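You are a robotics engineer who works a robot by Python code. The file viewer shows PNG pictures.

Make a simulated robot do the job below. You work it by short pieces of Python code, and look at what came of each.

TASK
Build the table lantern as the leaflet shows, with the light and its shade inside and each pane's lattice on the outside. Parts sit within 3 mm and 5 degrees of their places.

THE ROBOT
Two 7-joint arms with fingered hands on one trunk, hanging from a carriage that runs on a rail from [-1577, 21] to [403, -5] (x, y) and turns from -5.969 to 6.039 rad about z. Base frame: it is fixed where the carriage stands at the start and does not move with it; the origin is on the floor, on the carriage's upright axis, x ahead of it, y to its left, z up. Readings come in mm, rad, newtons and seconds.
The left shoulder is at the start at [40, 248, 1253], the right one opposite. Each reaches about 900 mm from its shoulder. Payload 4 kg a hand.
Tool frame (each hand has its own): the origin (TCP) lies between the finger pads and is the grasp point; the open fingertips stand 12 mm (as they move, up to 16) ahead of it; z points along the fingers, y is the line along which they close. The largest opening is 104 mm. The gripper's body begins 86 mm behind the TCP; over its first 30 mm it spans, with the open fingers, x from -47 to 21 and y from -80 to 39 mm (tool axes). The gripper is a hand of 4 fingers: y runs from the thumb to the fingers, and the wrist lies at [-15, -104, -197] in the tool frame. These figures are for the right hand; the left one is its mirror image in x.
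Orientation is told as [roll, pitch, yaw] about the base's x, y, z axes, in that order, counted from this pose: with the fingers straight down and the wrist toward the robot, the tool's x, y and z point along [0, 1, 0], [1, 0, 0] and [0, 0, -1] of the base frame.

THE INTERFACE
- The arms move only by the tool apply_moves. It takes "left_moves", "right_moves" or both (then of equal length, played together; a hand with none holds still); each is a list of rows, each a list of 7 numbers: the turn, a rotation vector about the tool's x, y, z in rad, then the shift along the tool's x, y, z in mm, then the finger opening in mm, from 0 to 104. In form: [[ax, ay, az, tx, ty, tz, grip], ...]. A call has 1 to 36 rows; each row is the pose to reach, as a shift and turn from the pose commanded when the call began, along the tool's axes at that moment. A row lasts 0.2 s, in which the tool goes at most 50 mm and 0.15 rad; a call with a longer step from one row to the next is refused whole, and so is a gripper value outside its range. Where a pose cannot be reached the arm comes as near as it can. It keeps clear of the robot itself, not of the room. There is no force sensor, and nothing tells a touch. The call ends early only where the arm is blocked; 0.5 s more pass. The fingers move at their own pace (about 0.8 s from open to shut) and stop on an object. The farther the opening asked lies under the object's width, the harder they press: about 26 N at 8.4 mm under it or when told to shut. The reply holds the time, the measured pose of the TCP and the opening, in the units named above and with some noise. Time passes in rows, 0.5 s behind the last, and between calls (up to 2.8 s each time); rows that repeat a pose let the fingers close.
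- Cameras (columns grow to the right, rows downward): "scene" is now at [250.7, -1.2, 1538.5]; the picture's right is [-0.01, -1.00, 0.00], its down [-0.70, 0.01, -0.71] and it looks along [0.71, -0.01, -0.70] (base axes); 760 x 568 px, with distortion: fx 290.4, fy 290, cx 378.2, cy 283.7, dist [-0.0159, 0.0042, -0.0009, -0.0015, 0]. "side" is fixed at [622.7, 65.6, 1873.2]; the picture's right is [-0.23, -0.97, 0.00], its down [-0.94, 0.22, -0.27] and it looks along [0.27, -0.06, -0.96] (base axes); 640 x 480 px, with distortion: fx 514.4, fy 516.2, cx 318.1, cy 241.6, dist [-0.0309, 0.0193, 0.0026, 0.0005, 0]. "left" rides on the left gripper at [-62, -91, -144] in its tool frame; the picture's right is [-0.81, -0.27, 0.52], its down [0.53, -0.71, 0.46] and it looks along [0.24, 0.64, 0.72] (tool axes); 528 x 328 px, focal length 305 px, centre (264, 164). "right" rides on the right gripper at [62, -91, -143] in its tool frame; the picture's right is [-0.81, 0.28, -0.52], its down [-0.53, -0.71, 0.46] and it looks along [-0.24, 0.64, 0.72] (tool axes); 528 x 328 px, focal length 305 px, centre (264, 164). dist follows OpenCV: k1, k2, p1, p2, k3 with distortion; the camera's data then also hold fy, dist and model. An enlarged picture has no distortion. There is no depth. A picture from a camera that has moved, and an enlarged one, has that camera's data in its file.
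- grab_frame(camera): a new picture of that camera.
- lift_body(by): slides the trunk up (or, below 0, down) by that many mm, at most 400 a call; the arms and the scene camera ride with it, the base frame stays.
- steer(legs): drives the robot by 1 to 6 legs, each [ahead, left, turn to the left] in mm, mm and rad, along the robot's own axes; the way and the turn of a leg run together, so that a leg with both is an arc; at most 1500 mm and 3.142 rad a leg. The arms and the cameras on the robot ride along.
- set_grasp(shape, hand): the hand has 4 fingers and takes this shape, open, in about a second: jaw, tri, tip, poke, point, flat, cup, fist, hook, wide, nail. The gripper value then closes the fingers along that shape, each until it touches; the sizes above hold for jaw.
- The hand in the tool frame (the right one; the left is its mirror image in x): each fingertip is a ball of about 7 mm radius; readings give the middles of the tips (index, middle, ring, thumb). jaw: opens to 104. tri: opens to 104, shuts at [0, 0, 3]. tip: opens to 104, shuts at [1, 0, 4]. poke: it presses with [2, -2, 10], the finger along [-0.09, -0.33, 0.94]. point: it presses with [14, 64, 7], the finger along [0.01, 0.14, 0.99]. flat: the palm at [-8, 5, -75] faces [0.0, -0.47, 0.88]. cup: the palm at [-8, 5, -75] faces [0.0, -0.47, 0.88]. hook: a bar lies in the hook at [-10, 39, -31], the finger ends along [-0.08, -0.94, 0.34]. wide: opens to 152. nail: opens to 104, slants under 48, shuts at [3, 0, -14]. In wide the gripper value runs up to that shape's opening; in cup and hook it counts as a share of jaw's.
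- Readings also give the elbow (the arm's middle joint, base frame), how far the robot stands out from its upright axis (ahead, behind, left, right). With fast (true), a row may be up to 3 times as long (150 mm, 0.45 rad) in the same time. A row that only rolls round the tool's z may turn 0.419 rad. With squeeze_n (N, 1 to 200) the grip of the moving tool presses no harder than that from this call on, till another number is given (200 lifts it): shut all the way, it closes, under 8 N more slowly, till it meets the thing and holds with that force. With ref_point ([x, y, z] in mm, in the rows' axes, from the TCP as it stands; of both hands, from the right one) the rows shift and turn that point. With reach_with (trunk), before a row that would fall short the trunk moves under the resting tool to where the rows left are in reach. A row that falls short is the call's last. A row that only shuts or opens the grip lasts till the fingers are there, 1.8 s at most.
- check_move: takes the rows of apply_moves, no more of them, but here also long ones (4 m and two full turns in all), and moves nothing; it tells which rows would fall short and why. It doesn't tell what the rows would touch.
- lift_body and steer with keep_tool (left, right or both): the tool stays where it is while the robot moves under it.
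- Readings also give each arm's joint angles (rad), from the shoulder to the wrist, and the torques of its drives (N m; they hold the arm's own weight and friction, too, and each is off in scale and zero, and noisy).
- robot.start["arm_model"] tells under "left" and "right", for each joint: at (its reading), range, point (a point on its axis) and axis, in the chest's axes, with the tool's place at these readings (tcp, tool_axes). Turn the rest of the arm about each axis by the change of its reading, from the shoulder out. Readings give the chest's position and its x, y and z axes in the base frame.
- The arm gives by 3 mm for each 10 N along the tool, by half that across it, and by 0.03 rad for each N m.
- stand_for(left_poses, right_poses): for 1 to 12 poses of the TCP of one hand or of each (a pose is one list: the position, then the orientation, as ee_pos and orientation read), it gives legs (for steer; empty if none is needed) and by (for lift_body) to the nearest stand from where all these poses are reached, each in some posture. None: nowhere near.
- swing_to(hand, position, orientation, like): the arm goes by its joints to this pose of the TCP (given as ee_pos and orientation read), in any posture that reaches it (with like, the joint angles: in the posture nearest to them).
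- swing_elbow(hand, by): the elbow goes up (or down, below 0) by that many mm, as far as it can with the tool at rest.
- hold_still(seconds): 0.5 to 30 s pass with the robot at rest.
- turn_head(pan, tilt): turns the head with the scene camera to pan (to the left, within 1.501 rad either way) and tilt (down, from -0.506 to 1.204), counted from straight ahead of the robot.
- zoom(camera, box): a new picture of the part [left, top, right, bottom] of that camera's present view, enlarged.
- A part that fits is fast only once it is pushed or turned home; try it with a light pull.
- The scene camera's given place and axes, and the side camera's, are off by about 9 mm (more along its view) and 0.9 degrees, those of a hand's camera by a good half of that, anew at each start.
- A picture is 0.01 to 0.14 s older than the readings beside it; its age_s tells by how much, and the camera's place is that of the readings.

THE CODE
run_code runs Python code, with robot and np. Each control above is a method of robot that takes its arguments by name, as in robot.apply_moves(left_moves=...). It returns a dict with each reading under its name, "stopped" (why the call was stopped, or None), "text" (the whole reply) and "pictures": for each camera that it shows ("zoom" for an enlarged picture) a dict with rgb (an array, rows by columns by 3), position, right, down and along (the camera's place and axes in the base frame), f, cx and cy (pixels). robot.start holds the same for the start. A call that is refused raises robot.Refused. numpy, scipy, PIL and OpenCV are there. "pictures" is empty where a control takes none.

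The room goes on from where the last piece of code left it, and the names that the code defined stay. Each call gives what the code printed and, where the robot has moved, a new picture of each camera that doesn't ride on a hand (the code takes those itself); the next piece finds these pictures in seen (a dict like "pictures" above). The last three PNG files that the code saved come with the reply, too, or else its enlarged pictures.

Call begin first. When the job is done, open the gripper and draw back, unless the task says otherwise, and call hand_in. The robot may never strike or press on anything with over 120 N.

Request:
begin()

```text
The code runs in /workdir/runs/start0.
time_s: 0.0
left_ee_pos: [557.8, 192.5, 1168.8]
left_orientation: [0.0, 0.0, -0.001]
left_opening: 103.3
left_shape: jaw
left_fingertips: [[-5.7, 58.1, 2.9], [11.7, 58.4, 4.1], [28.1, 60.3, -0.5], [-0.1, -60.1, 2.7]]
left_joint angles: [1.349, 0.84, -0.997, 1.953, 1.025, -1.646, 0.929]
left_joint torques: [16.94, 1.9, 7.89, 2.45, -0.47, 0.53, -0.01]
left_elbow: [274.6, 473.2, 1217.3]
right_ee_pos: [601.8, -204.7, 1141.7]
right_orientation: [0.0, 0.0, 0.001]
right_opening: 103.5
right_shape: jaw
right_fingertips: [[6.1, 58.7, 3.1], [-10.8, 58.6, 4.6], [-27.5, 58.6, 0.0], [-0.7, -59.1, 1.9]]
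right_joint angles: [1.426, 0.843, -1.161, 1.808, -2.107, 1.482, -2.26]
right_joint torques: [15.27, -0.29, 6.86, 0.1, -0.84, -0.48, -0.19]
right_elbow: [277.9, -469.6, 1230.7]
trunk travel left (down, up): [-375.0, 388.0]
robot x, y, heading: [-1.1, 0.9, -0.001]
stands out: [678.0, 94.0, 552.0, 551.0]
chest position: [-0.8, -1.0, 1253.2]
chest axes: [[1.0, 0.0, 0.0], [0.0, 1.0, 0.0], [0.0, 0.0, 1.0]]
head pan, tilt: [-0.012, 0.778]
at 0 s; pictures: scene, side
```

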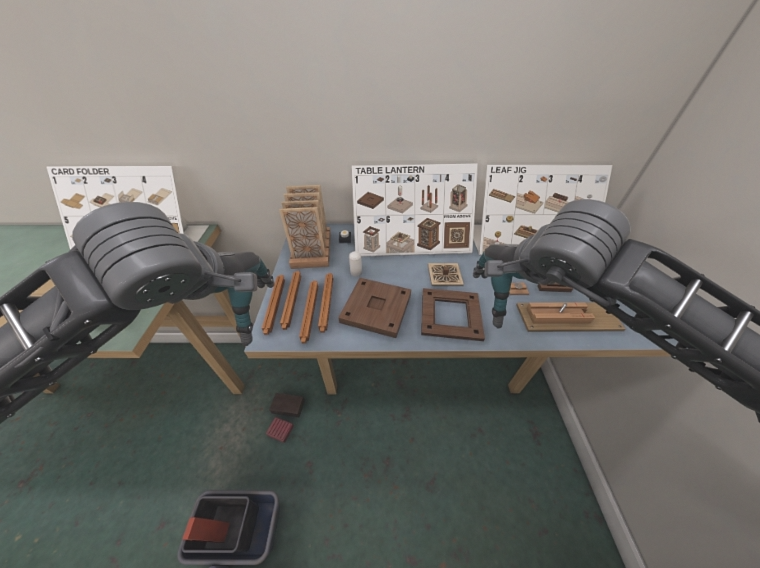

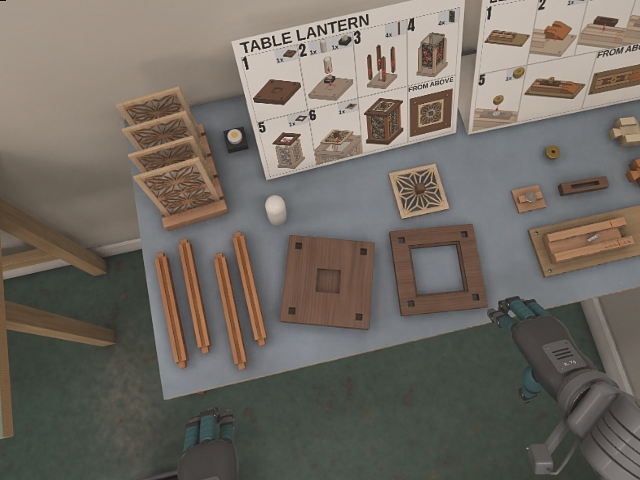

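```python
from PIL import Image
import json
def sv(r,name,key='zoom'):
    Image.fromarray(r['pictures'][key]['rgb']).save(name)
r=robot.zoom(camera='side',box=[230,0,470,180]); sv(r,'a.png'); print(r['text'])
r=robot.zoom(camera='scene',box=[348,160,484,262]); sv(r,'b.png'); print(r['text'])
r=robot.zoom(camera='side',box=[100,70,340,250]); sv(r,'c.png')
print(robot.start.keys())
print(json.dumps(robot.start['arm_model'],default=str))
```

```text
2.63 times; it has an f, cx and cy of its own
5.54 times; it has an f, cx and cy of its own
dict_keys(['stopped', 'text', 'time_s', 'left_ee_pos', 'left_orientation', 'left_opening', 'left_shape', 'left_fingertips', 'left_joint angles', 'left_joint torques', 'left_elbow', 'right_ee_pos', 'right_orientation', 'right_opening', 'right_shape', 'right_fingertips', 'right_joint angles', 'right_joint torques', 'right_elbow', 'trunk travel left (down, up)', 'robot x, y, heading', 'stands out', 'chest position', 'chest axes', 'head pan, tilt', 'pictures', 'arm_model'])
{"left": {"at": [1.34984, 0.83915, -0.99588, 1.95233, 1.02416, -1.6455, 0.92782], "range": [[-1.15192, 2.96706], [-0.40143, 2.56563], [-2.56563, 2.56563], [0.03491, 2.51327], [-2.86234, 2.86234], [-2.00713, 2.00713], [-3.00197, 3.00197]], "point": [[40.0, 176.5, 0.0], [40.0, 248.3, 0.0], [103.4, 320.7, -14.2], [273.9, 472.5, -35.4], [349.6, 397.6, 12.2], [453.2, 207.0, 112.5], [486.3, 207.0, 68.6]], "axis": [[0.0, -1.0, 0.0], [0.2191, 0.0, 0.9757], [-0.6519, -0.7441, 0.1464], [0.2108, -0.3632, -0.9075], [-0.4333, 0.7975, -0.4199], [-0.6389, -0.6004, -0.4809], [-0.6015, 0.0001, 0.7989]], "slides": [false, false, false, false, false, false, false], "tcp": [557.6, 191.9, -84.7], "tool_axes": [[-0.0007, 1.0, -0.0007], [1.0, 0.0007, -0.0005], [-0.0004, -0.0007, -1.0]]}, "right":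 {"at": [1.42506, 0.84369, -1.15995, 1.80886, -2.10644, 1.48126, -2.26038], "range": [[-1.15192, 2.96706], [-0.40143, 2.56563], [-2.56563, 2.56563], [0.03491, 2.51327], [-2.86234, 2.86234], [-2.00713, 2.00713], [-3.00197, 3.00197]], "point": [[40.0, -176.5, 0.0], [40.0, -248.3, 0.0], [104.0, -321.0, -9.4], [276.0, -471.9, -22.2], [364.0, -403.4, 11.9], [497.8, -219.7, 86.1], [530.9, -219.7, 42.2]], "axis": [[0.0, -1.0, 0.0], [-0.1452, 0.0, -0.9894], [0.6577, -0.747, -0.0965], [-0.1621, -0.2655, 0.9504], [0.5598, 0.7684, 0.3101], [-0.6161, 0.6362, -0.4644], [0.6019, 0.0001, -0.7985]], "slides": [false, false, false, false, false, false, false], "tcp": [602.3, -204.7, -111.2], "tool_axes": [[-0.0001, 1.0, 0.0001], [1.0, 0.0001, 0.0002], [0.0002, 0.0001, -1.0]]}}
at 0 s; pictures: a.png, b.png, c.png
```

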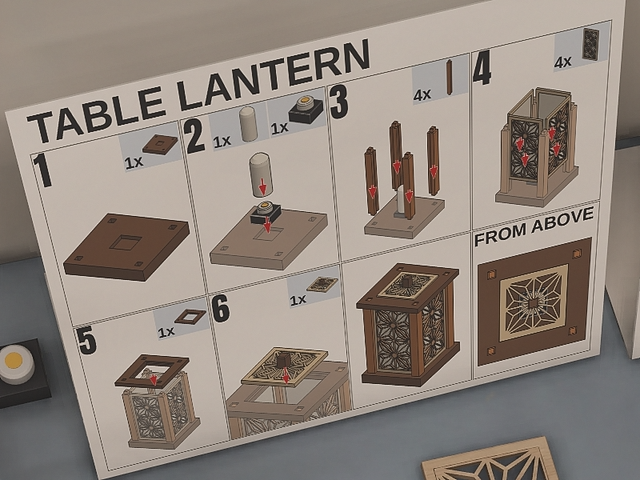

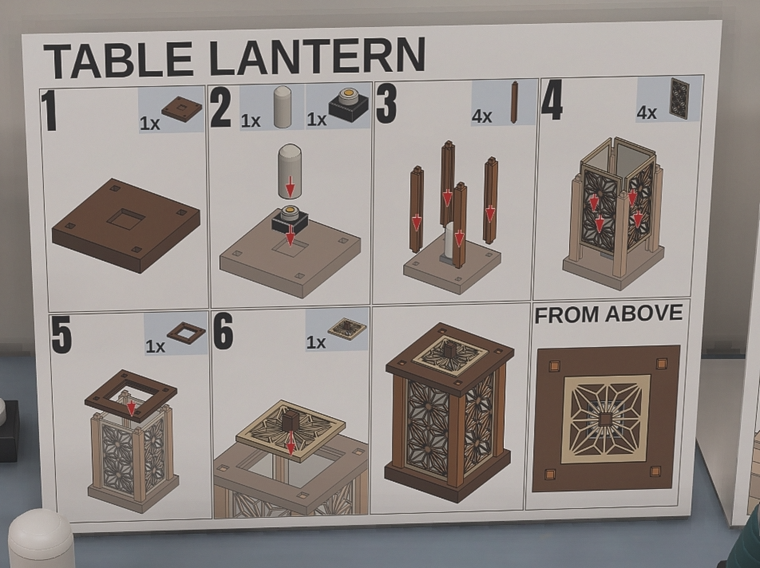

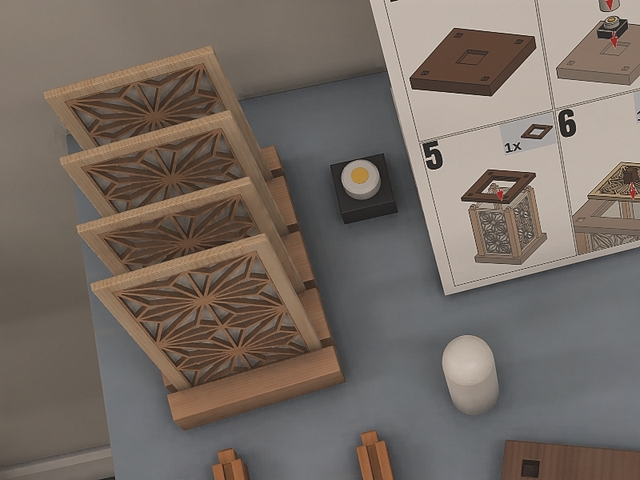

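```python
r=robot.zoom(camera='side',box=[290,20,400,110]); sv(r,'a.png')
r=robot.zoom(camera='side',box=[370,0,480,90]); sv(r,'b.png')
r=robot.zoom(camera='side',box=[350,70,470,160]); sv(r,'c.png')
```

```text
at 0 s; pictures: a.png, b.png, c.png
```

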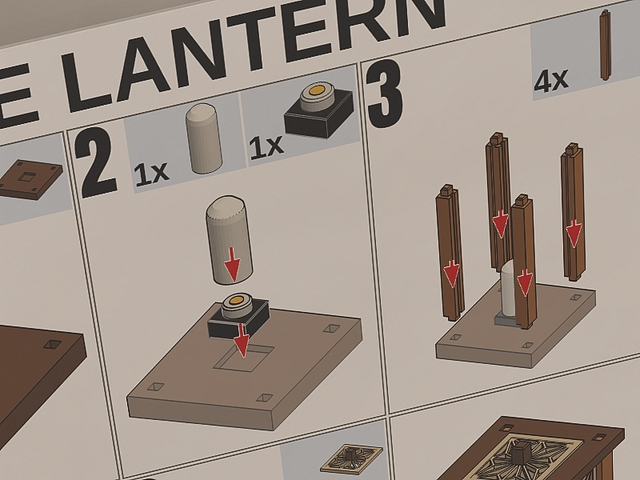

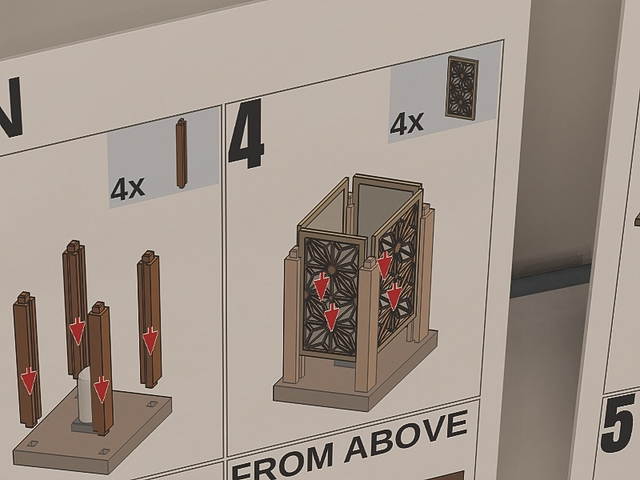

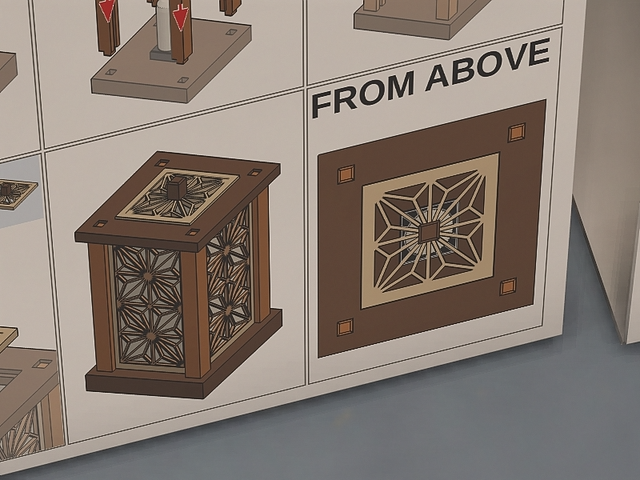

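```python
r=robot.zoom(camera='side',box=[130,220,330,380]); sv(r,'a.png')
r=robot.zoom(camera='side',box=[260,220,400,340]); sv(r,'b.png')
r=robot.zoom(camera='side',box=[340,150,560,330]); sv(r,'c.png')
```

```text
at 0 s; pictures: a.png, b.png, c.png
```

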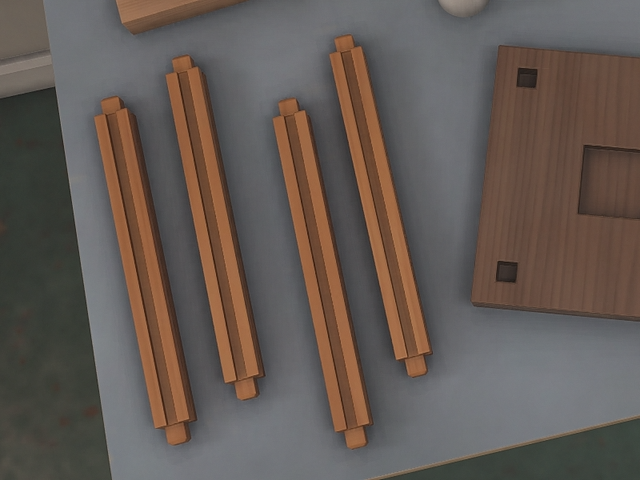

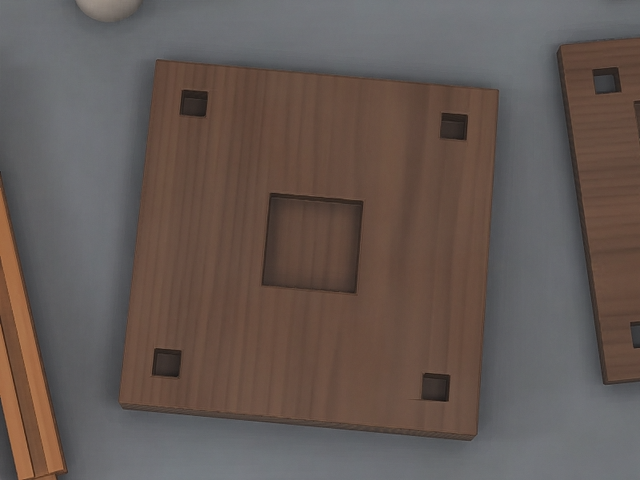

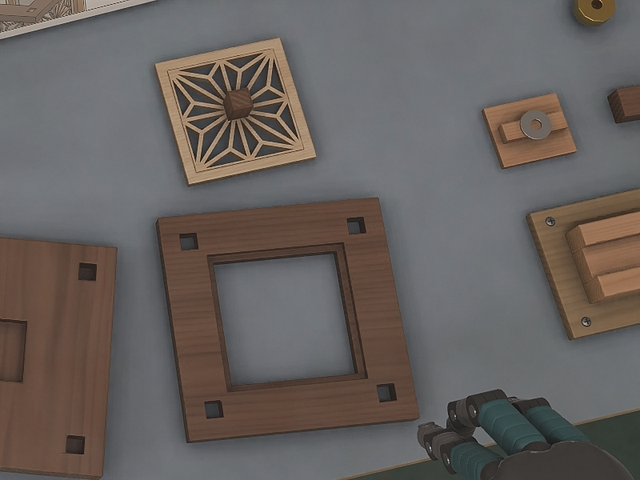

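```python
import cv2
from scipy.spatial.transform import Rotation as Rot
for k,p in robot.start['pictures'].items():
    print(k,{a:(b if a!='rgb' else b.shape) for a,b in p.items()})
r=robot.grab_frame(camera='left'); print(r['text']); p=r['pictures']['left']; print({a:(b if a!='rgb' else b.shape) for a,b in p.items()}); sv(r,'a.png','left')
r=robot.grab_frame(camera='right'); sv(r,'b.png','right')
r=robot.zoom(camera='scene',box=[250,230,490,360]); sv(r,'c.png'); p=r['pictures']['zoom']; print({a:(b if a!='rgb' else b.shape) for a,b in p.items()})
```

```text
scene {'position': array([ 2.5070e+02, -1.2000e+00,  1.5385e+03]), 'right': array([-0.0127, -0.9999,  0.    ]), 'down': array([-0.7027,  0.0089, -0.7115]), 'along': array([ 0.7114, -0.009 , -0.7027]), 'f': 290.4, 'cx': 378.2, 'cy': 283.7, 'fy': 290.0, 'dist': array([-0.0159,  0.0042, -0.0009, -0.0015,  0.    ]), 'model': 'radial', 'age_s': 0.064, 'rgb': (568, 760, 3)}
right {'position': array([ 510. , -142.7, 1285.4]), 'right': array([ 0.2751, -0.8106,  0.517 ]), 'down': array([-0.7134, -0.5326, -0.4555]), 'along': array([ 0.6446, -0.2434, -0.7248]), 'f': 305.1, 'cx': 264.0, 'cy': 164.0, 'age_s': 0.075, 'rgb': (328, 528, 3)}
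left {'position': array([ 466.4,  130.1, 1310.7]), 'right': array([-0.2747, -0.8104, -0.5175]), 'down': array([-0.7139,  0.5324, -0.4547]), 'along': array([ 0.6441,  0.2446, -0.7248]), 'f': 305.1, 'cx': 264.0, 'cy': 164.0, 'age_s': 0.093, 'rgb': (328, 528, 3)}
side {'position': array([ 622.7,   65.6, 1873.2]), 'right': array([-0.2258, -0.9742,  0.    ]), 'down': array([-0.937 ,  0.2172, -0.2737]), 'along': array([ 0.2666, -0.0618, -0.9618]), 'f': 514.4, 'cx': 318.1, 'cy': 241.6, 'fy': 516.2, 'dist': array([-0.0309,  0.0193,  0.0026,  0.0005,  0.    ]), 'model': 'radial', 'age_s': 0.086, 'rgb': (480, 640, 3)}
taken
{'position': array([ 466.4,  130.1, 1310.7]), 'right': array([-0.2747, -0.8104, -0.5175]), 'down': array([-0.7139,  0.5324, -0.4547]), 'along': array([ 0.6441,  0.2446, -0.7248]), 'f': 305.1, 'cx': 264.0, 'cy': 164.0, 'age_s': 0.093, 'rgb': (328, 528, 3)}
{'position': array([ 2.5070e+02, -1.2000e+00,  1.5385e+03]), 'right': array([-0.0127, -0.9999,  0.    ]), 'down': array([-0.7027,  0.0089, -0.7115]), 'along': array([ 0.7114, -0.009 , -0.7027]), 'f': 915.9, 'cx': 405.2, 'cy': 248.0, 'age_s': 0.064, 'rgb': (568, 760, 3)}
at 0 s; pictures: a.png, b.png, c.png
```

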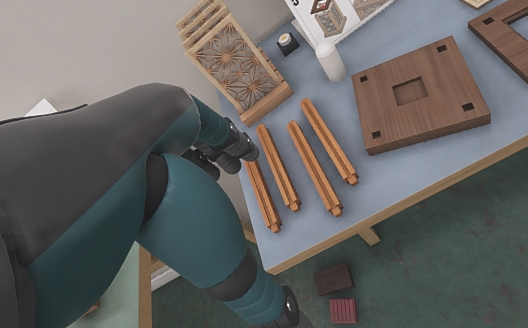

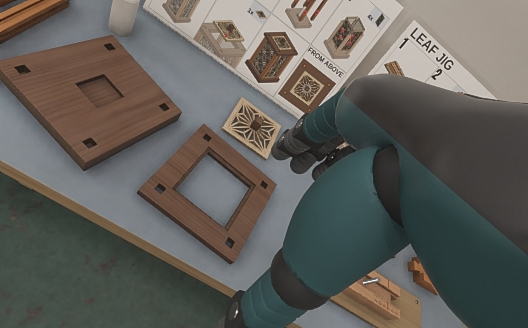

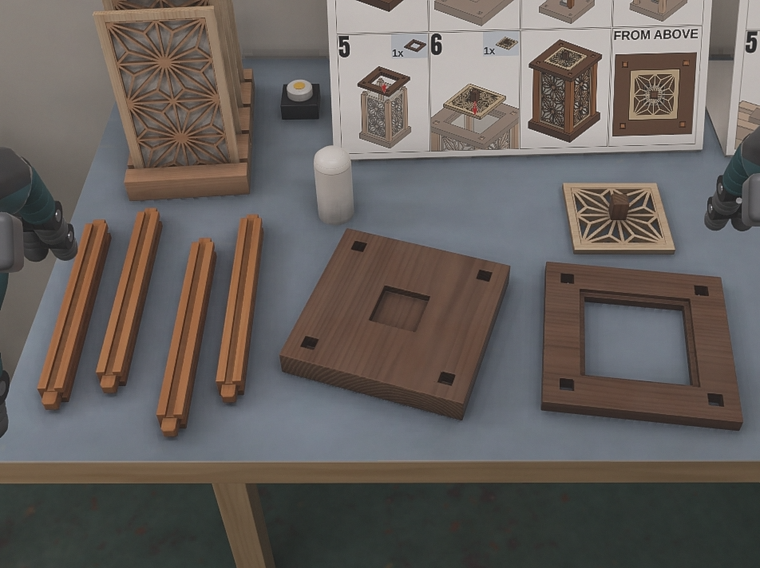

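```python
lib = r'''
import numpy as np, cv2, pickle
from PIL import Image, ImageDraw
from scipy.spatial.transform import Rotation as Rot
np.set_printoptions(precision=2, suppress=True, linewidth=160)
R0=np.array([[0,1,0],[1,0,0],[0,0,-1.]]).T
def ori2R(o): return Rot.from_euler('xyz',o).as_matrix()@R0
def R2ori(R): return Rot.from_matrix(R@R0.T).as_euler('xyz')
def Rz(a): return Rot.from_rotvec([0,0,a]).as_matrix()
def Rx(a): return Rot.from_rotvec([a,0,0]).as_matrix()
def Ry(a): return Rot.from_rotvec([0,a,0]).as_matrix()
def unit(v): v=np.array(v,float); return v/np.linalg.norm(v)
def camR(p):
    M=np.array([p['right'],p['down'],p['along']],float).T
    U,S,V=np.linalg.svd(M); return U@V
def Kof(p): return np.array([[p['f'],0,p['cx']],[0,p.get('fy',p['f']),p['cy']],[0,0,1.]])
def nrm(p,uv):
    uv=np.array(uv,float).reshape(-1,1,2)
    d=np.array(p.get('dist',np.zeros(5)),float)
    return cv2.undistortPoints(uv,Kof(p),d).reshape(-1,2)
def ray(p,uv):
    n=nrm(p,uv)[0]
    return np.array(p['position'],float), unit(camR(p)@np.array([n[0],n[1],1]))
def proj(p,X):
    X=np.array(X,float).reshape(-1,3)
    Xc=(X-np.array(p['position']))@camR(p)
    d=np.array(p.get('dist',np.zeros(5)),float)
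    uv,_=cv2.projectPoints(Xc,np.zeros(3),np.zeros(3),Kof(p),d)
    return uv.reshape(-1,2)
def onz(p,uv,z):
    o,d=ray(p,uv); return o+d*(z-o[2])/d[2]
def onplane(p,uv,P,n):
    o,d=ray(p,uv); return o+d*np.dot(np.array(P)-o,n)/np.dot(d,n)
def tri(obs):
    A=np.zeros((3,3));b=np.zeros(3);rs=[]
    for p,uv in obs:
        o,d=ray(p,uv); M=np.eye(3)-np.outer(d,d); A+=M;b+=M@o; rs.append((o,M))
    X=np.linalg.solve(A,b)
    return X,[round(float(np.linalg.norm(M@(X-o))),1) for o,M in rs]
'''
open('lib.py','w').write(lib); exec(lib)
def Z(cam,box):
    return robot.zoom(camera=cam,box=box)['pictures']['zoom']
zs=Z('side',[260,220,400,340]); zc=Z('scene',[250,230,490,360])
for a,b in [((194,103),(358,245)),((454,126),(484,274)),((436,387),(446,377)),((167,363),(309,342)),((157,60),(347,229)),((498,89),(510,266))]:
    print(tri([(zs,a),(zc,b)]))
zs2=Z('side',[340,150,560,330])
for a,b in [((189,241),(567,277)),((356,225),(701,290)),((387,392),(716,399)),((213,409),(567,384)),((155,64),(563,183)),((280,38),(657,183))]:
    print(tri([(zs2,a),(zc,b)]))
zs3=Z('side',[100,70,340,250])
for a,b in [((360,175),(299,86)),((91,287),(97,13)),((262,234),(213,6))]:
    print(tri([(zs3,a),(zc,b)]))
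```

```text
(array([890.22,  39.65, 911.02]), [2.8, 2.8])
(array([850.87, -80.55, 909.49]), [3.1, 3.1])
(array([731.06, -40.18, 907.74]), [2.1, 2.1])
(array([770.45,  79.71, 908.69]), [2.3, 2.3])
(array([916.58,  51.94, 907.67]), [3.4, 3.4])
(array([ 865.01, -106.8 ,  905.49]), [3.2, 3.2])
(array([ 859.9 , -162.38,  894.73]), [3.3, 3.3])
(array([ 844.22, -288.95,  891.38]), [3.7, 3.7])
(array([ 718.55, -272.65,  889.25]), [3.0, 3.0])
(array([ 735.26, -145.96,  890.38]), [3.0, 3.0])
(array([1005.24, -177.63,  889.38]), [4.5, 4.5])
(array([1004.4 , -279.3 ,  888.86]), [4.9, 4.9])
(array([1148.67,  116.19,  919.23]), [4.4, 4.4])
(array([1014.52,  281.24, 1094.95]), [5.0, 5.0])
(array([1025.69,  173.68, 1094.86]), [3.8, 3.8])
at 0 s; pictures: 015_zoom.png, 016_zoom.png, 017_zoom.png
```

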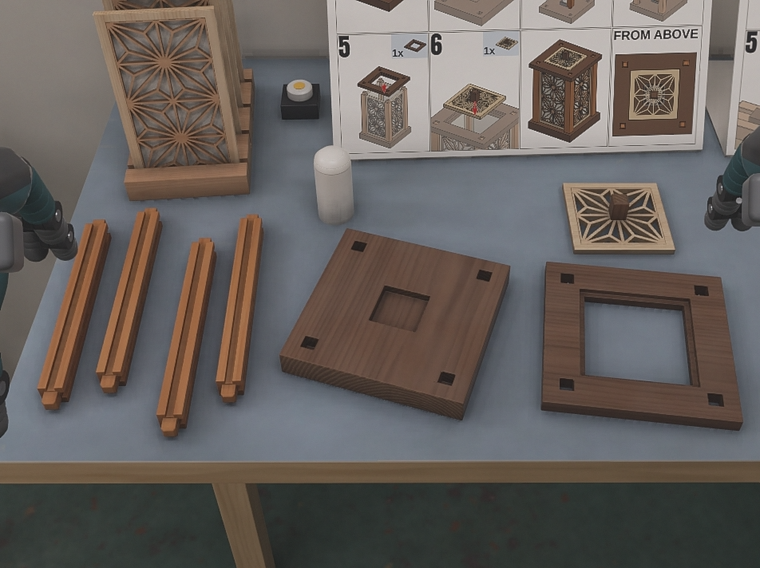

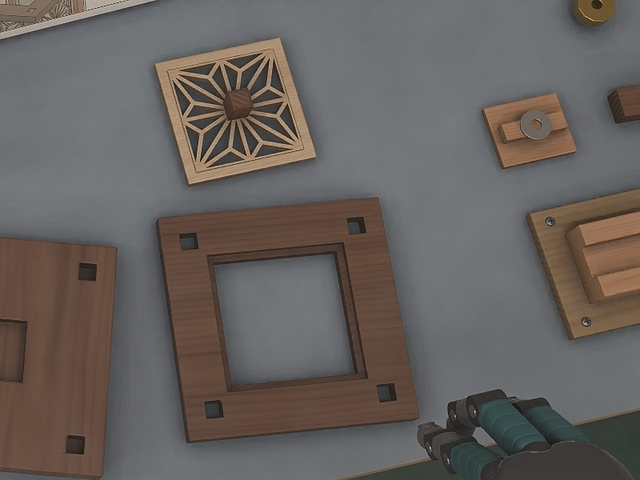

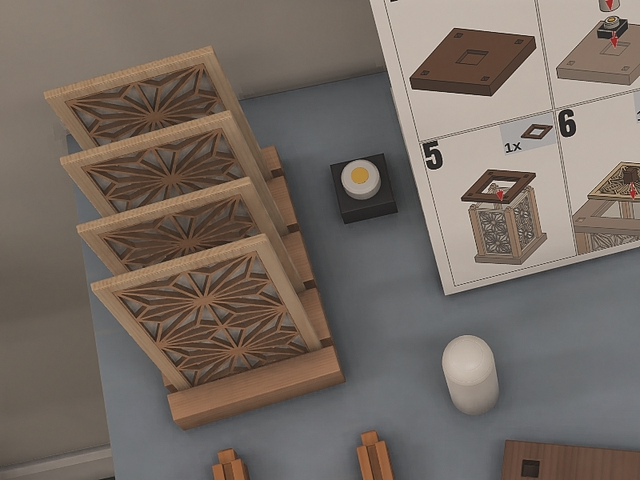

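```python
import time
def svp(p,name): Image.fromarray(p['rgb']).save(name)
svp(Z('side',[150,222,256,302]),'a.png')
svp(Z('side',[165,305,271,385]),'b.png')
svp(Z('scene',[245,260,372,355]),'c.png')
```

```text
at 0 s; pictures: a.png, b.png, c.png
```

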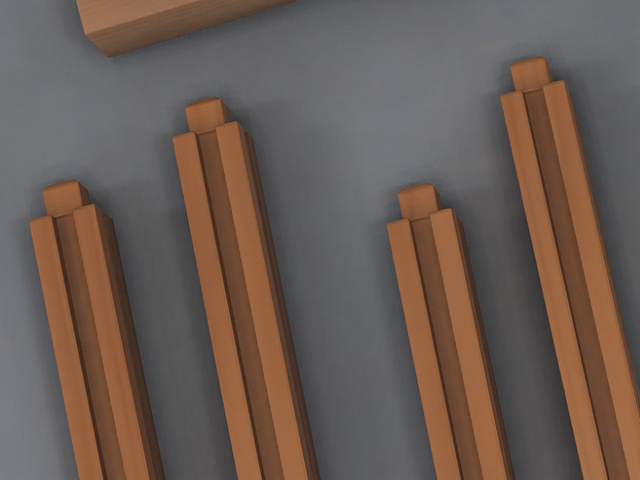

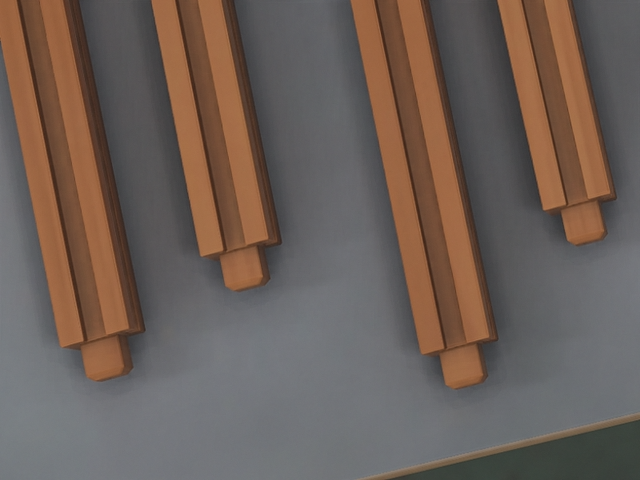

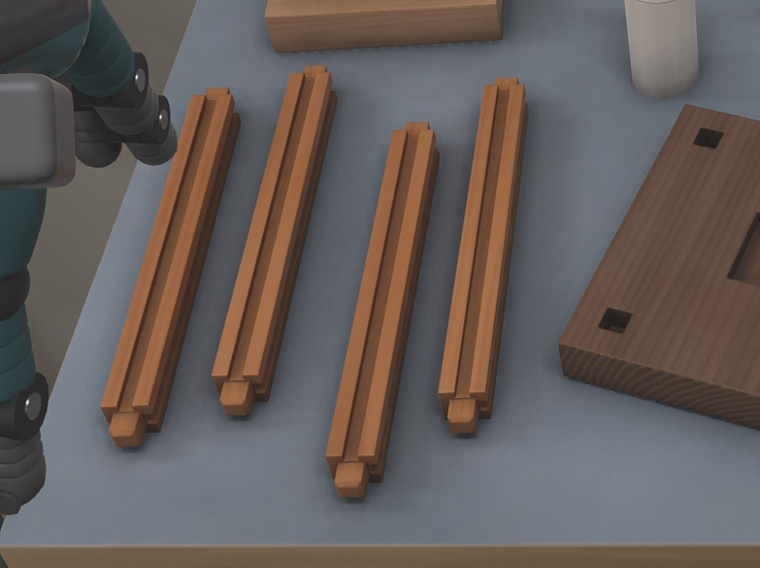

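```python
lib2 = r'''
AM=robot.start['arm_model']
S={'last':robot.start,'cmd':{},'grip':{'left':104.,'right':104.}}
def upd(r):
    if 'left_ee_pos' in r: S['last']=r
    if r.get('stopped'): print('STOPPED:',r['stopped'])
    return r
def meas(h,r=None):
    r=r or S['last']; return np.array(r[h+'_ee_pos'],float), ori2R(r[h+'_orientation'])
def avg(n=3):
    rs=[upd(robot.hold_still(seconds=0.5)) for _ in range(n)]
    out={}
    for h in ('left','right'):
        out[h]=(np.mean([meas(h,r)[0] for r in rs],0), Rot.from_matrix([meas(h,r)[1] for r in rs]).mean().as_matrix())
    return out
def sync(hs=('left','right'),n=2):
    a=avg(n)
    for h in hs: S['cmd'][h]=a[h]
def fk(h,q,chest=None,CA=None):
    m=AM[h]; R=np.eye(3); t=np.zeros(3); pts=[];axs=[]
    for i in range(7):
        p=np.array(m['point'][i]); a=unit(m['axis'][i])
        pts.append(R@p+t); axs.append(R@a)
        Ri=Rot.from_rotvec(a*(q[i]-m['at'][i])).as_matrix()
        t=t+R@(p-Ri@p); R=R@Ri
    T=np.array(m['tool_axes']).T; U,_,V=np.linalg.svd(T); T=U@V
    P=R@np.array(m['tcp'])+t; Rt=R@T; pts=np.array(pts); axs=np.array(axs)
    if chest is not None:
        CA=np.eye(3) if CA is None else CA
        P=CA@P+chest; Rt=CA@Rt; pts=pts@CA.T+chest; axs=axs@CA.T
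    return P,Rt,pts,axs
def rows_for(h,way,step=40,ang=0.12,ns=None):
    # way: list of (pos,R,grip); returns list of absolute (pos,R,grip)
    P,R=S['cmd'][h]; g=S['grip'][h]; out=[]
    for k,(P1,R1,g1) in enumerate(way):
        P1=P if P1 is None else np.array(P1,float); R1=R if R1 is None else R1; g1=g if g1 is None else g1
        rv=Rot.from_matrix(R.T@R1).as_rotvec()
        n=max(1,int(np.ceil(max(np.linalg.norm(P1-P)/step,np.linalg.norm(rv)/ang)-1e-9))) if ns is None else ns[k]
        for i in range(1,n+1):
            s=i/n; out.append((P+(P1-P)*s,R@Rot.from_rotvec(rv*s).as_matrix(),g1))
        P,R,g=P1,R1,g1
    return out
def rel(h,ab):
    P,R=S['cmd'][h]
    return [[*map(float,Rot.from_matrix(R.T@R1).as_rotvec()),*map(float,R.T@(P1-P)),float(g)] for P1,R1,g in ab]
def play(ab,verbose=True,**kw):
    n=len(next(iter(ab.values()))); r=None
    for i in range(0,n,36):
        args={h+'_moves':rel(h,a[i:i+36]) for h,a in ab.items()}
        r=upd(robot.apply_moves(**args,**kw))
        for h,a in ab.items():
            e=a[i:i+36][-1]; S['cmd'][h]=(e[0],e[1]); S['grip'][h]=e[2]
        bad=r.get('stopped') or 'short' in r['text']
        if bad:
            print(r['text']); 
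            for h in ab: S['cmd'][h]=meas(h)
            raise RuntimeError('move stopped')
    if verbose:
        for h in ab: st(h)
    return r
def st(h):
    P,R=meas(h); Pc,Rc=S['cmd'][h]
    print(h,'pos',P,'ori',np.round(np.degrees(R2ori(R)),1),'open',S['last'][h+'_opening'],'err',P-Pc,np.round(np.degrees(Rot.from_matrix(R@Rc.T).as_rotvec()),2),'q',np.array(S['last'][h+'_joint angles']),'elb',np.round(S['last'][h+'_elbow']))
def go(h,P=None,R=None,g=None,step=40,ang=0.12,verbose=True,**kw):
    return play({h:rows_for(h,[(P,R,g)],step,ang)},verbose,**kw)
def path(h,way,step=40,ang=0.12,verbose=True,**kw):
    return play({h:rows_for(h,way,step,ang)},verbose,**kw)
def go2(L,Rr,step=40,ang=0.12,verbose=True,**kw):
    n=max(len(rows_for('left',[L],step,ang)),len(rows_for('right',[Rr],step,ang)))
    return play({'left':rows_for('left',[L],ns=[n]),'right':rows_for('right',[Rr],ns=[n])},verbose,**kw)
def mv(h,d,**kw): return go(h,S['cmd'][h][0]+np.array(d,float),**kw)
def chk(h,way):
    ab=rows_for(h,way,ns=[1]*len(way))
    r=robot.check_move(**{h+'_moves':rel(h,ab)}); return r['text']
def O(r,p,y): return ori2R(np.radians([r,p,y]))
def Z(cam,box):
    p=robot.zoom(camera=cam,box=[int(round(b)) for b in box])['pictures']['zoom']; p['cam']=cam; return p
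def G(cam):
    p=robot.grab_frame(camera=cam)['pictures'][cam]; p['cam']=cam; return p
def svp(p,name): Image.fromarray(p['rgb']).save(name)
'''
open('lib2.py','w').write(lib2); exec(lib2)
rs=[upd(robot.hold_still(seconds=0.5)) for _ in range(8)]
print(rs[0]['text'])
for k in ['left_ee_pos','left_orientation','right_ee_pos','right_orientation','chest position','robot x, y, heading','left_joint torques','left_joint angles']:
    a=np.array([r[k] for r in rs]); print(k,np.round(a.mean(0),4).tolist(),np.round(a.std(0),4).tolist())
sync()
for h in ('left','right'):
    P,R,pts,axs=fk(h,S['last'][h+'_joint angles'],np.array([0,0,1253.2])); print(P,S['cmd'][h][0]); print(pts)
ps=[G('left') for _ in range(4)]
for p in ps: print(p['position'],p['along'].tolist())
ps=[G('scene') for _ in range(3)]
for p in ps: print(p['position'],p['along'].tolist())
```

```text
time_s: 0.5
left_ee_pos: [557.8, 192.4, 1168.8]
left_orientation: [0.0, 0.0, -0.001]
left_opening: 103.3
left_shape: jaw
left_fingertips: [[-5.7, 58.1, 2.9], [11.7, 58.4, 4.1], [28.1, 60.3, -0.5], [-0.1, -60.1, 2.7]]
left_joint angles: [1.349, 0.84, -0.997, 1.953, 1.025, -1.646, 0.929]
left_joint torques: [16.8, 1.76, 7.94, 2.37, -0.45, 0.52, 0.01]
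left_elbow: [274.6, 473.2, 1217.3]
right_ee_pos: [601.8, -204.7, 1141.7]
right_orientation: [0.0, 0.0, 0.001]
right_opening: 103.5
right_shape: jaw
right_fingertips: [[6.1, 58.7, 3.1], [-10.8, 58.6, 4.6], [-27.5, 58.6, 0.0], [-0.7, -59.1, 1.9]]
right_joint angles: [1.426, 0.843, -1.161, 1.808, -2.107, 1.482, -2.26]
right_joint torques: [15.53, -0.3, 7.04, 0.08, -0.83, -0.5, -0.2]
right_elbow: [277.9, -469.6, 1230.7]
trunk travel left (down, up): [-375.0, 388.0]
robot x, y, heading: [-1.1, 0.9, -0.001]
stands out: [678.0, 94.0, 552.0, 551.0]
chest position: [-0.8, -1.0, 1253.2]
chest axes: [[1.0, 0.0, 0.0], [0.0, 1.0, 0.0], [0.0, 0.0, 1.0]]
head pan, tilt: [-0.012, 0.778]
left_ee_pos [557.8, 192.4875, 1168.8] [0.0, 0.0331, 0.0]
left_orientation [0.0, 0.0, -0.001] [0.0, 0.0, 0.0]
right_ee_pos [601.8, -204.7, 1141.7] [0.0, 0.0, 0.0]
right_orientation [0.0, 0.0, 0.001] [0.0, 0.0, 0.0]
chest position [-0.8, -1.0, 1253.2] [0.0, 0.0, 0.0]
robot x, y, heading [-1.1, 0.9, -0.001] [0.0, 0.0, 0.0]
left_joint torques [16.8388, 1.6262, 7.8738, 2.2638, -0.46, 0.5362, -0.0012] [0.0864, 0.0963, 0.0685, 0.0648, 0.0194, 0.0158, 0.0117]
left_joint angles [1.349, 0.84, -0.997, 1.953, 1.025, -1.646, 0.929] [0.0, 0.0, 0.0, 0.0, 0.0, 0.0, 0.0]
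[ 557.16  192.09 1167.52] [ 557.8  192.5 1168.8]
[[  40.    176.5  1253.2 ]
 [  40.    248.3  1253.2 ]
 [ 103.33  320.76 1238.96]
 [ 273.69  472.69 1217.61]
 [ 349.46  397.74 1265.03]
 [ 453.22  207.04 1364.98]
 [ 486.21  207.08 1321.  ]]
[ 602.49 -204.77 1142.01] [ 601.8 -204.7 1141.7]
[[  40.   -176.5  1253.2 ]
 [  40.   -248.3  1253.2 ]
 [ 104.06 -320.96 1243.85]
 [ 276.18 -471.73 1231.17]
 [ 364.18 -403.22 1265.23]
 [ 497.99 -219.49 1339.34]
 [ 531.09 -219.56 1295.44]]
[ 466.4  130.1 1310.7] [0.644, 0.2445, -0.7249]
[ 466.4  130.1 1310.7] [0.644, 0.2445, -0.7249]
[ 466.4  130.1 1310.7] [0.644, 0.2445, -0.7249]
[ 466.4  130.1 1310.7] [0.644, 0.2445, -0.7249]
[ 250.7   -1.2 1538.5] [0.7114, -0.009, -0.7027]
[ 250.7   -1.2 1538.5] [0.7114, -0.009, -0.7027]
[ 250.7   -1.2 1538.5] [0.7114, -0.009, -0.7027]
at 5 s; pictures: scene, side
```

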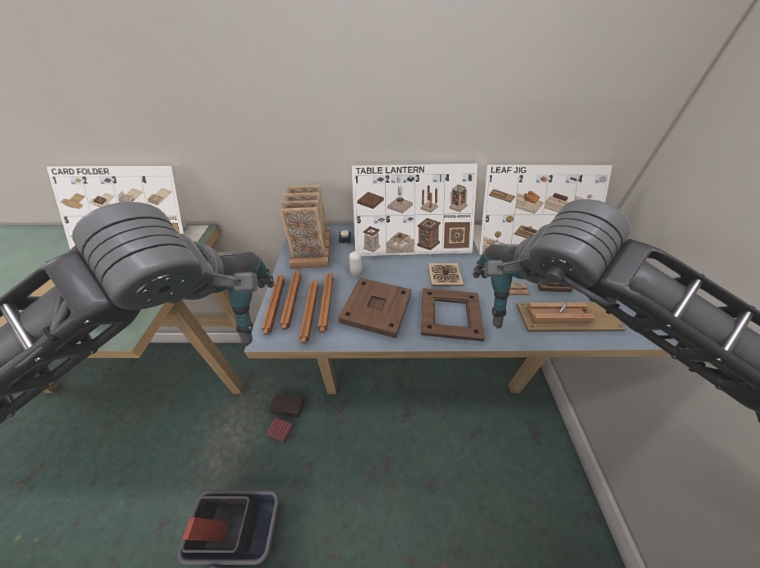

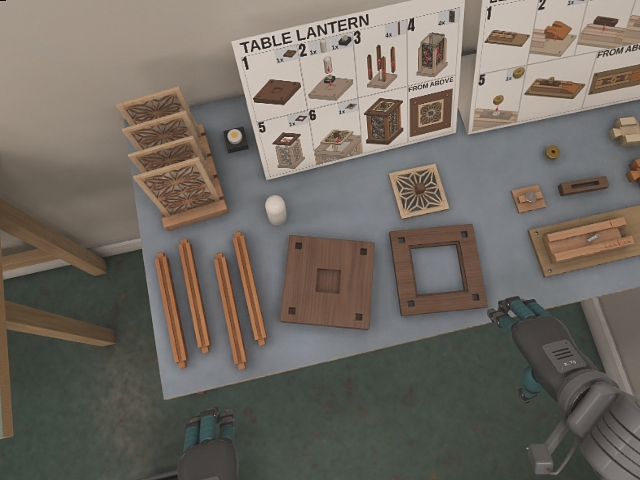

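```python
VIEWS=[]
def boxaround(p,X,margin=8,minw=None):
    uv=proj(p,X); H,W=p['rgb'].shape[:2]
    l,t=uv.min(0)-margin; r,b=uv.max(0)+margin
    w=max(r-l,(b-t)*W/H,minw or W/6); w=min(w,W); hh=w*H/W
    cx,cy=(l+r)/2,(t+b)/2
    cx=np.clip(cx,w/2,W-w/2); cy=np.clip(cy,hh/2,H-hh/2)
    return [cx-w/2,cy-hh/2,cx+w/2,cy+hh/2]
def ZX(cam,X,margin=8,minw=None,full=None):
    p=full or G(cam); z=Z(cam,boxaround(p,X,margin,minw))
    z['state']={k:v for k,v in S['last'].items() if k not in('pictures','text','arm_model')}
    return z
BASEX=np.array([[916,52,905],[865,-107,905],[706,-55,905],[757,105,905],[706,-55,880],[757,105,880]])
FRAMEX=np.array([[885,-140,890],[865,-312,890],[695,-290,890],[715,-122,890]])
LIDX=np.array([[1005,-177,888],[1005,-280,888],[900,-177,888],[900,-280,888]])
def snap(cam,X,tag,**kw):
    z=ZX(cam,X,**kw); z['tag']=tag; VIEWS.append(z); return z
for cam in ('scene','side','left','right'):
    snap(cam,BASEX,'base')
for cam in ('scene','side','right'):
    snap(cam,FRAMEX,'frame')
svp(VIEWS[2],'a.png'); svp(VIEWS[3],'b.png')
r=upd(robot.steer(legs=[[250,0,0]])); print(r['text'])
sync(n=1)
```

```text
time_s: 7.2
left_ee_pos: [810.4, 193.5, 1167.5]
left_orientation: [0.0, 0.0, 0.009]
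left_opening: 103.3
left_shape: jaw
left_fingertips: [[-5.7, 58.1, 2.9], [11.7, 58.4, 4.1], [28.1, 60.3, -0.5], [-0.1, -60.1, 2.7]]
left_joint angles: [1.349, 0.84, -0.997, 1.953, 1.025, -1.646, 0.929]
left_joint torques: [16.53, 2.08, 7.88, 2.06, -0.43, 0.54, 0.01]
left_elbow: [521.5, 472.2, 1214.4]
right_ee_pos: [858.2, -202.3, 1141.6]
right_orientation: [-0.001, 0.001, 0.007]
right_opening: 103.5
right_shape: jaw
right_fingertips: [[6.1, 58.7, 3.1], [-10.8, 58.6, 4.6], [-27.5, 58.6, 0.0], [-0.7, -59.1, 1.9]]
right_joint angles: [1.426, 0.843, -1.161, 1.808, -2.107, 1.482, -2.26]
right_joint torques: [15.12, -0.14, 6.86, 0.08, -0.82, -0.49, -0.2]
right_elbow: [532.3, -473.7, 1231.3]
trunk travel left (down, up): [-375.0, 388.0]
robot x, y, heading: [254.9, -2.9, 0.01]
stands out: [679.0, 94.0, 552.0, 550.0]
chest position: [253.6, -2.7, 1253.0]
chest axes: [[1.0, 0.0077, 0.0003], [-0.0077, 1.0, 0.0002], [-0.0003, -0.0002, 1.0]]
head pan, tilt: [-0.012, 0.778]
at 8 s; pictures: scene, side, a.png, b.png
```

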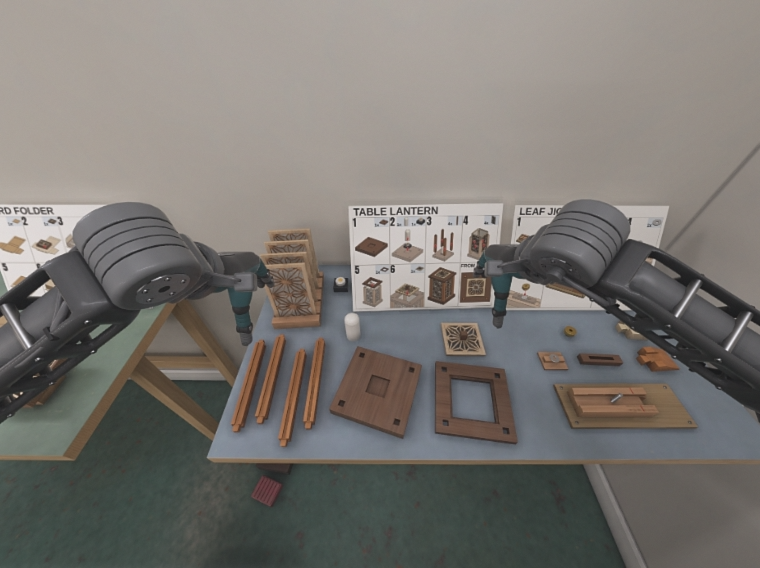

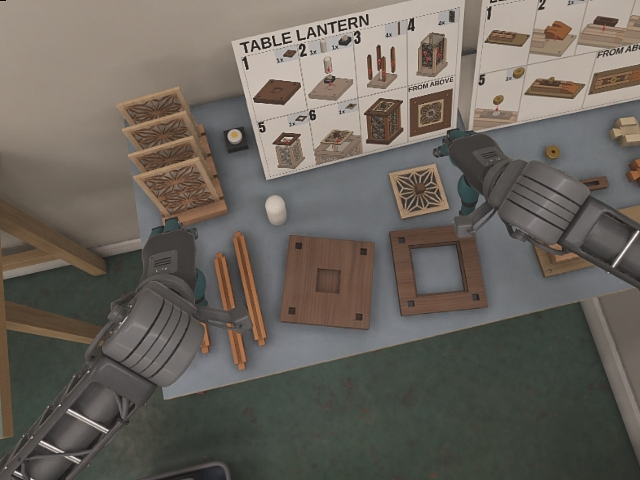

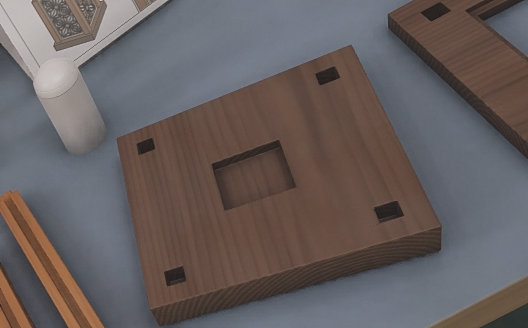

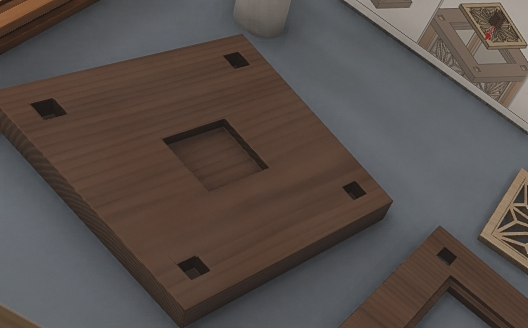

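```python
s0=robot.start['pictures']['scene']; sd=robot.start['pictures']['side']; s1=seen['scene']
print('leaf TL',tri([(sd,(232,41)),(s0,(352,165)),(s1,(349,206))]))
print('leaf BL',tri([(sd,(267,181)),(s0,(355,256)),(s1,(353,311))]))
print('leaf BR',tri([(sd,(456,133)),(s0,(473,253))]))
print('leaf TR',tri([(s1,(502,203)),(s0,(477,163))]))
zs3=Z('side',[100,70,340,250]); 
for uv in [(91,287),(262,234),(76,228),(246,177),(60,159),(229,111),(44,93),(211,46)]:
    print('pane top',onz(zs3,uv,1095))
for uv in [(186,428),(345,380),(453,397),(490,397),(345,223),(397,212)]:
    print('table',onz(zs3,uv,882))
print('table corner',onz(sd,(165,399),882),onz(sd,(134,177),882),onz(sd,(240,97),882),onz(sd,(580,297),882))
for cam in ('scene',):
    snap(cam,BASEX,'base'); snap(cam,FRAMEX,'frame')
svp(Z('scene',[250,215,380,345]),'a.png')
svp(Z('scene',[130,190,320,360]),'b.png')
svp(Z('side',[70,200,270,400]),'c.png')
```

```text
leaf TL (array([1192.36,   74.31, 1149.34]), [6.1, 3.3, 3.9])
leaf BL (array([1045.8 ,   71.21,  891.33]), [4.7, 1.1, 3.8])
leaf BR (array([1064.86, -346.14,  883.97]), [6.4, 6.4])
leaf TR (array([1199.98, -336.45, 1152.73]), [1.9, 1.9])
pane top [1013.51  286.16 1095.  ]
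pane top [1024.96  177.46 1095.  ]
pane top [1055.29  290.15 1095.  ]
pane top [1066.14  180.91 1095.  ]
pane top [1105.32  293.99 1095.  ]
pane top [1114.93  184.06 1095.  ]
pane top [1154.75  298.22 1095.  ]
pane top [1164.6   188.05 1095.  ]
table [988.48 290.92 882.  ]
table [999.21 165.75 882.  ]
table [966.88  87.4  882.  ]
table [960.46  59.71 882.  ]
table [1129.58  142.02  882.  ]
table [1129.66   99.78  882.  ]
table corner [667.99 345.93 882.  ] [1120.9   344.92  882.  ] [1255.69   94.35  882.  ] [ 673.21 -471.74  882.  ]
at 8 s; pictures: a.png, b.png, c.png
```

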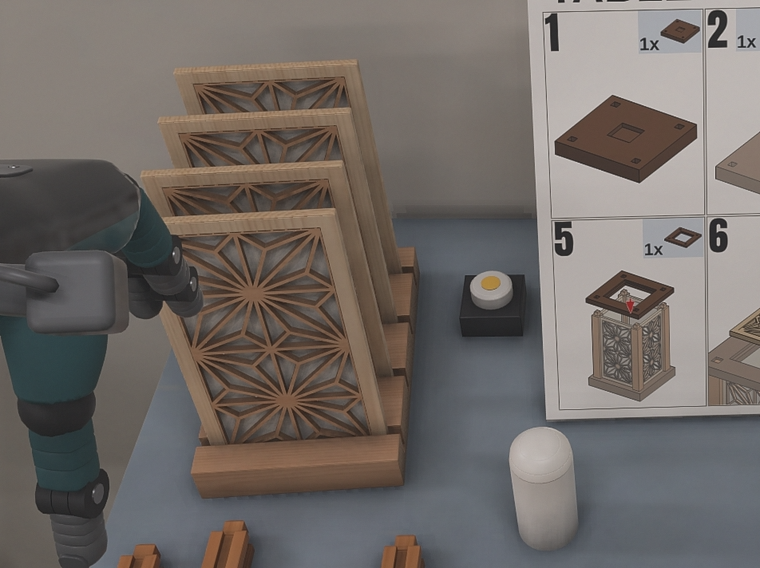

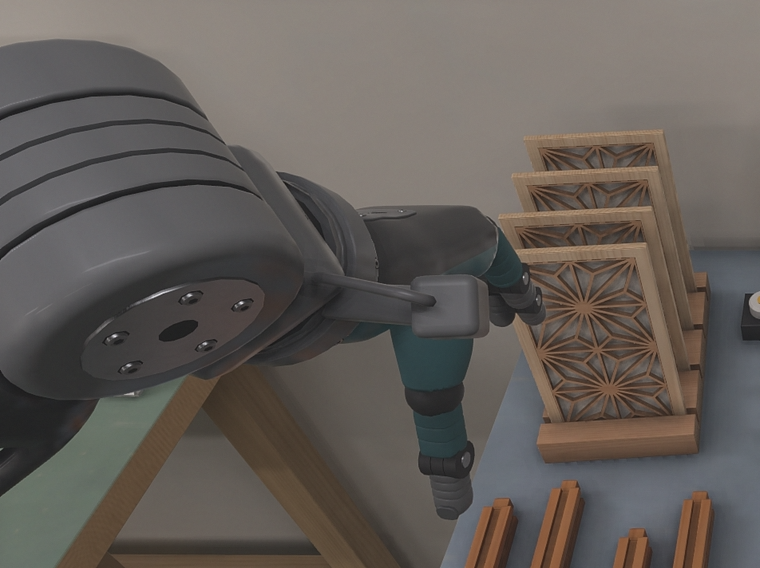

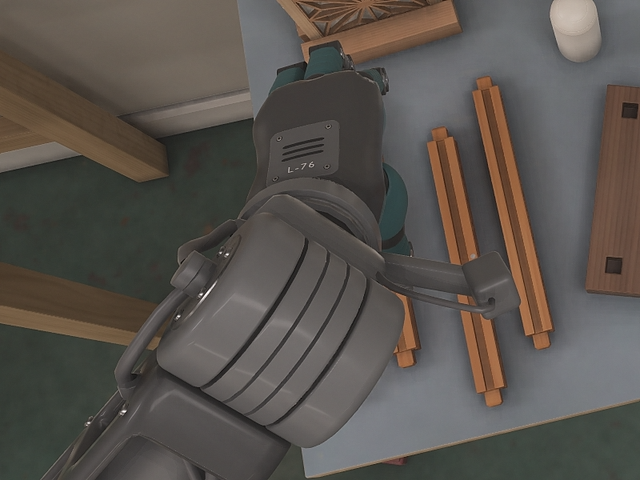

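```python
lib3=r'''
def mount(h):
    p=robot.start['pictures'][h]; P,R=meas(h,robot.start)
    return R.T@(np.array(p['position'])-P), R.T@camR(p)
def viewpose(h,R,X,dist,uv=None):
    uv=uv or ((390,150) if h=='left' else (138,150))
    t,Rc=mount(h); d=R@Rc@unit([(uv[0]-264)/305,(uv[1]-164)/305,1])
    return np.array(X)-d*dist-R@t
def handspheres(h,P,R,g=104):
    s=-1 if h=='left' else 1
    L=[((6,g/2+7,3),8),((-11,g/2+7,4),8),((-28,g/2+7,0),8),((0,-g/2-8,2),8),
       ((6,g/4+35,-35),13),((-13,g/4+35,-35),13),((-33,g/4+35,-35),13),((0,-g/4-30,-35),14),((0,-55,-70),22),
       ((0,15,-80),25),((-24,15,-80),25),((-12,-25,-105),38),((-12,-55,-135),42),((-15,-85,-170),48),((62,-91,-144),22),((35,-100,-165),15)]
    return [(P+R@np.array([s*c[0],c[1],c[2]]),r) for c,r in L]
def chestnow():
    r=S['last']; return np.array(r['chest position']),np.array(r['chest axes']).T
def armspheres(h,q,chest=None,CA=None):
    if chest is None: chest,CA=chestnow()
    P,R,pts,ax=fk(h,q,chest,CA); L=[]
    for k in (-20,0,20): L.append((pts[5]+ax[5]*k,60))
    for s in np.linspace(0,1,7): L.append((pts[3]+(pts[5]-pts[3])*s,58))
    return L
def segd(X,A,B):
    A=np.array(A,float);B=np.array(B,float); t=np.clip(np.dot(X-A,B-A)/np.dot(B-A,B-A),0,1); return np.linalg.norm(X-A-t*(B-A))
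def boxd(X,C,Rb,hs):
    q=np.abs(Rb.T@(X-C))-hs; return np.linalg.norm(np.maximum(q,0))+min(q.max(),0)
OBS={'table':(np.array([970,-400,860.]),np.eye(3),np.array([300,746,22.])),
     'rack':(np.array([1090,236,988.]),Rz(0.09),np.array([82,58,108.])),
     'leaflet':(np.array([1123,-400,1018.]),Ry(np.arctan2(142,262)),np.array([4,474,152.])),
     'wall':(np.array([1400,0,1000.]),np.eye(3),np.array([100,2000,1000.])),
     'shade':(np.array([965,73,920.]),np.eye(3),np.array([16,16,40.])),
     'base':(np.array([811,0,895.]),Rz(-0.315),np.array([84,84,13.]))}
def clear(sph,skip=()):
    return {k:round(float(min(boxd(c,*v)-r for c,r in sph))) for k,v in OBS.items() if k not in skip}
from scipy.optimize import least_squares
def ik(h,P,R,q0,chest=None,CA=None,w=0.02):
    if chest is None: chest,CA=chestnow()
    lo,hi=np.array(AM[h]['range']).T; q0=np.clip(q0,lo+1e-3,hi-1e-3)
    def f(q):
        P1,R1,_,_=fk(h,q,chest,CA)
        return np.r_[(P1-P)/10,Rot.from_matrix(R1@R.T).as_rotvec()*20,w*(q-q0)]
    s=least_squares(f,q0,bounds=(lo,hi)); return s.x,np.linalg.norm(s.fun[:6])
def qnow(h): return np.array(S['last'][h+'_joint angles'])
'''
open('lib3.py','w').write(lib3); exec(lib3)
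BC=np.array([811,0,905.])
plans={'left':[(O(0,0,-20),340),(O(0,25,-40),330),(O(-20,10,-70),330),(O(15,20,10),320)],
       'right':[(O(0,0,20),340),(O(0,25,40),330),(O(20,10,70),330),(O(-15,20,-10),320)]}
for h in plans:
    q=qnow(h)
    for R,d in plans[h]:
        P=viewpose(h,R,BC,d); q,e=ik(h,P,R,q)
        print(h,P,round(e,2),q,clear(handspheres(h,P,R)+armspheres(h,q)))
    print(chk(h,[(viewpose(h,R,BC,d),R,None) for R,d in plans[h]]))
```

```text
left [ 764.21  121.65 1051.23] 0.0 [ 1.14  0.86 -1.12  2.11  0.93 -1.36  0.81] {'table': 157, 'rack': 172, 'leaflet': 267, 'wall': 454, 'shade': 147, 'base': 133}
left [ 862.32   83.9  1063.82] 0.0 [ 1.37  0.33 -1.13  1.22  1.23 -1.63  0.09] {'table': 145, 'rack': 118, 'leaflet': 171, 'wall': 350, 'shade': 76, 'base': 119}
left [ 919.8   106.05 1013.68] 0.28 [ 1.44 -0.01 -0.76  0.18  1.32 -1.59 -0.94] {'table': 104, 'rack': 30, 'leaflet': 110, 'wall': 270, 'shade': 26, 'base': 85}
left [ 781.56   55.19 1071.45] 0.0 [ 1.33  0.29 -1.17  1.58  0.95 -2.01  1.09] {'table': 157, 'rack': 171, 'leaflet': 252, 'wall': 436, 'shade': 135, 'base': 131}
every row is in reach
left fingertips at the last pose, as now bent (base frame): [[833.0, 59.0, 1049.0], [833.0, 76.0, 1052.0], [834.0, 92.0, 1059.0], [725.0, 46.0, 1091.0]]
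right [ 764.5  -121.53 1049.33] 0.0 [ 1.26  0.89 -1.25  2.12 -2.18  1.31 -2.27] {'table': 155, 'rack': 316, 'leaflet': 261, 'wall': 454, 'shade': 211, 'base': 130}
right [ 861.9   -84.21 1061.96] 0.0 [ 1.48  0.38 -1.33  1.24 -1.75  1.53 -3.  ] {'table': 143, 'rack': 216, 'leaflet': 170, 'wall': 350, 'shade': 129, 'base': 119}
right [ 919.16 -105.82 1011.88] 11.38 [ 1.52  0.57 -1.58  1.38 -1.57  1.04 -3.  ] {'table': 102, 'rack': 213, 'leaflet': 110, 'wall': 284, 'shade': 107, 'base': 96}
right [ 781.16  -55.58 1069.61] 0.0 [ 1.79  0.35 -1.75  1.58 -1.7   1.62 -1.87] {'table': 155, 'rack': 263, 'leaflet': 251, 'wall': 436, 'shade': 176, 'base': 129}
right hand would fall short: row 3, 4 (row 3: joint 7 at its end (1 is at the shoulder); short by 77.0 mm and 0.593 rad; another posture of the arm reaches the last pose; with reach_with the robot looks for a place from which the rows are in reach)
right fingertips at the last pose, as now bent (base frame): [[833.0, -60.0, 1046.0], [832.0, -77.0, 1049.0], [833.0, -93.0, 1057.0], [725.0, -47.0, 1089.0]]
at 8 s; pictures: scene, side
```

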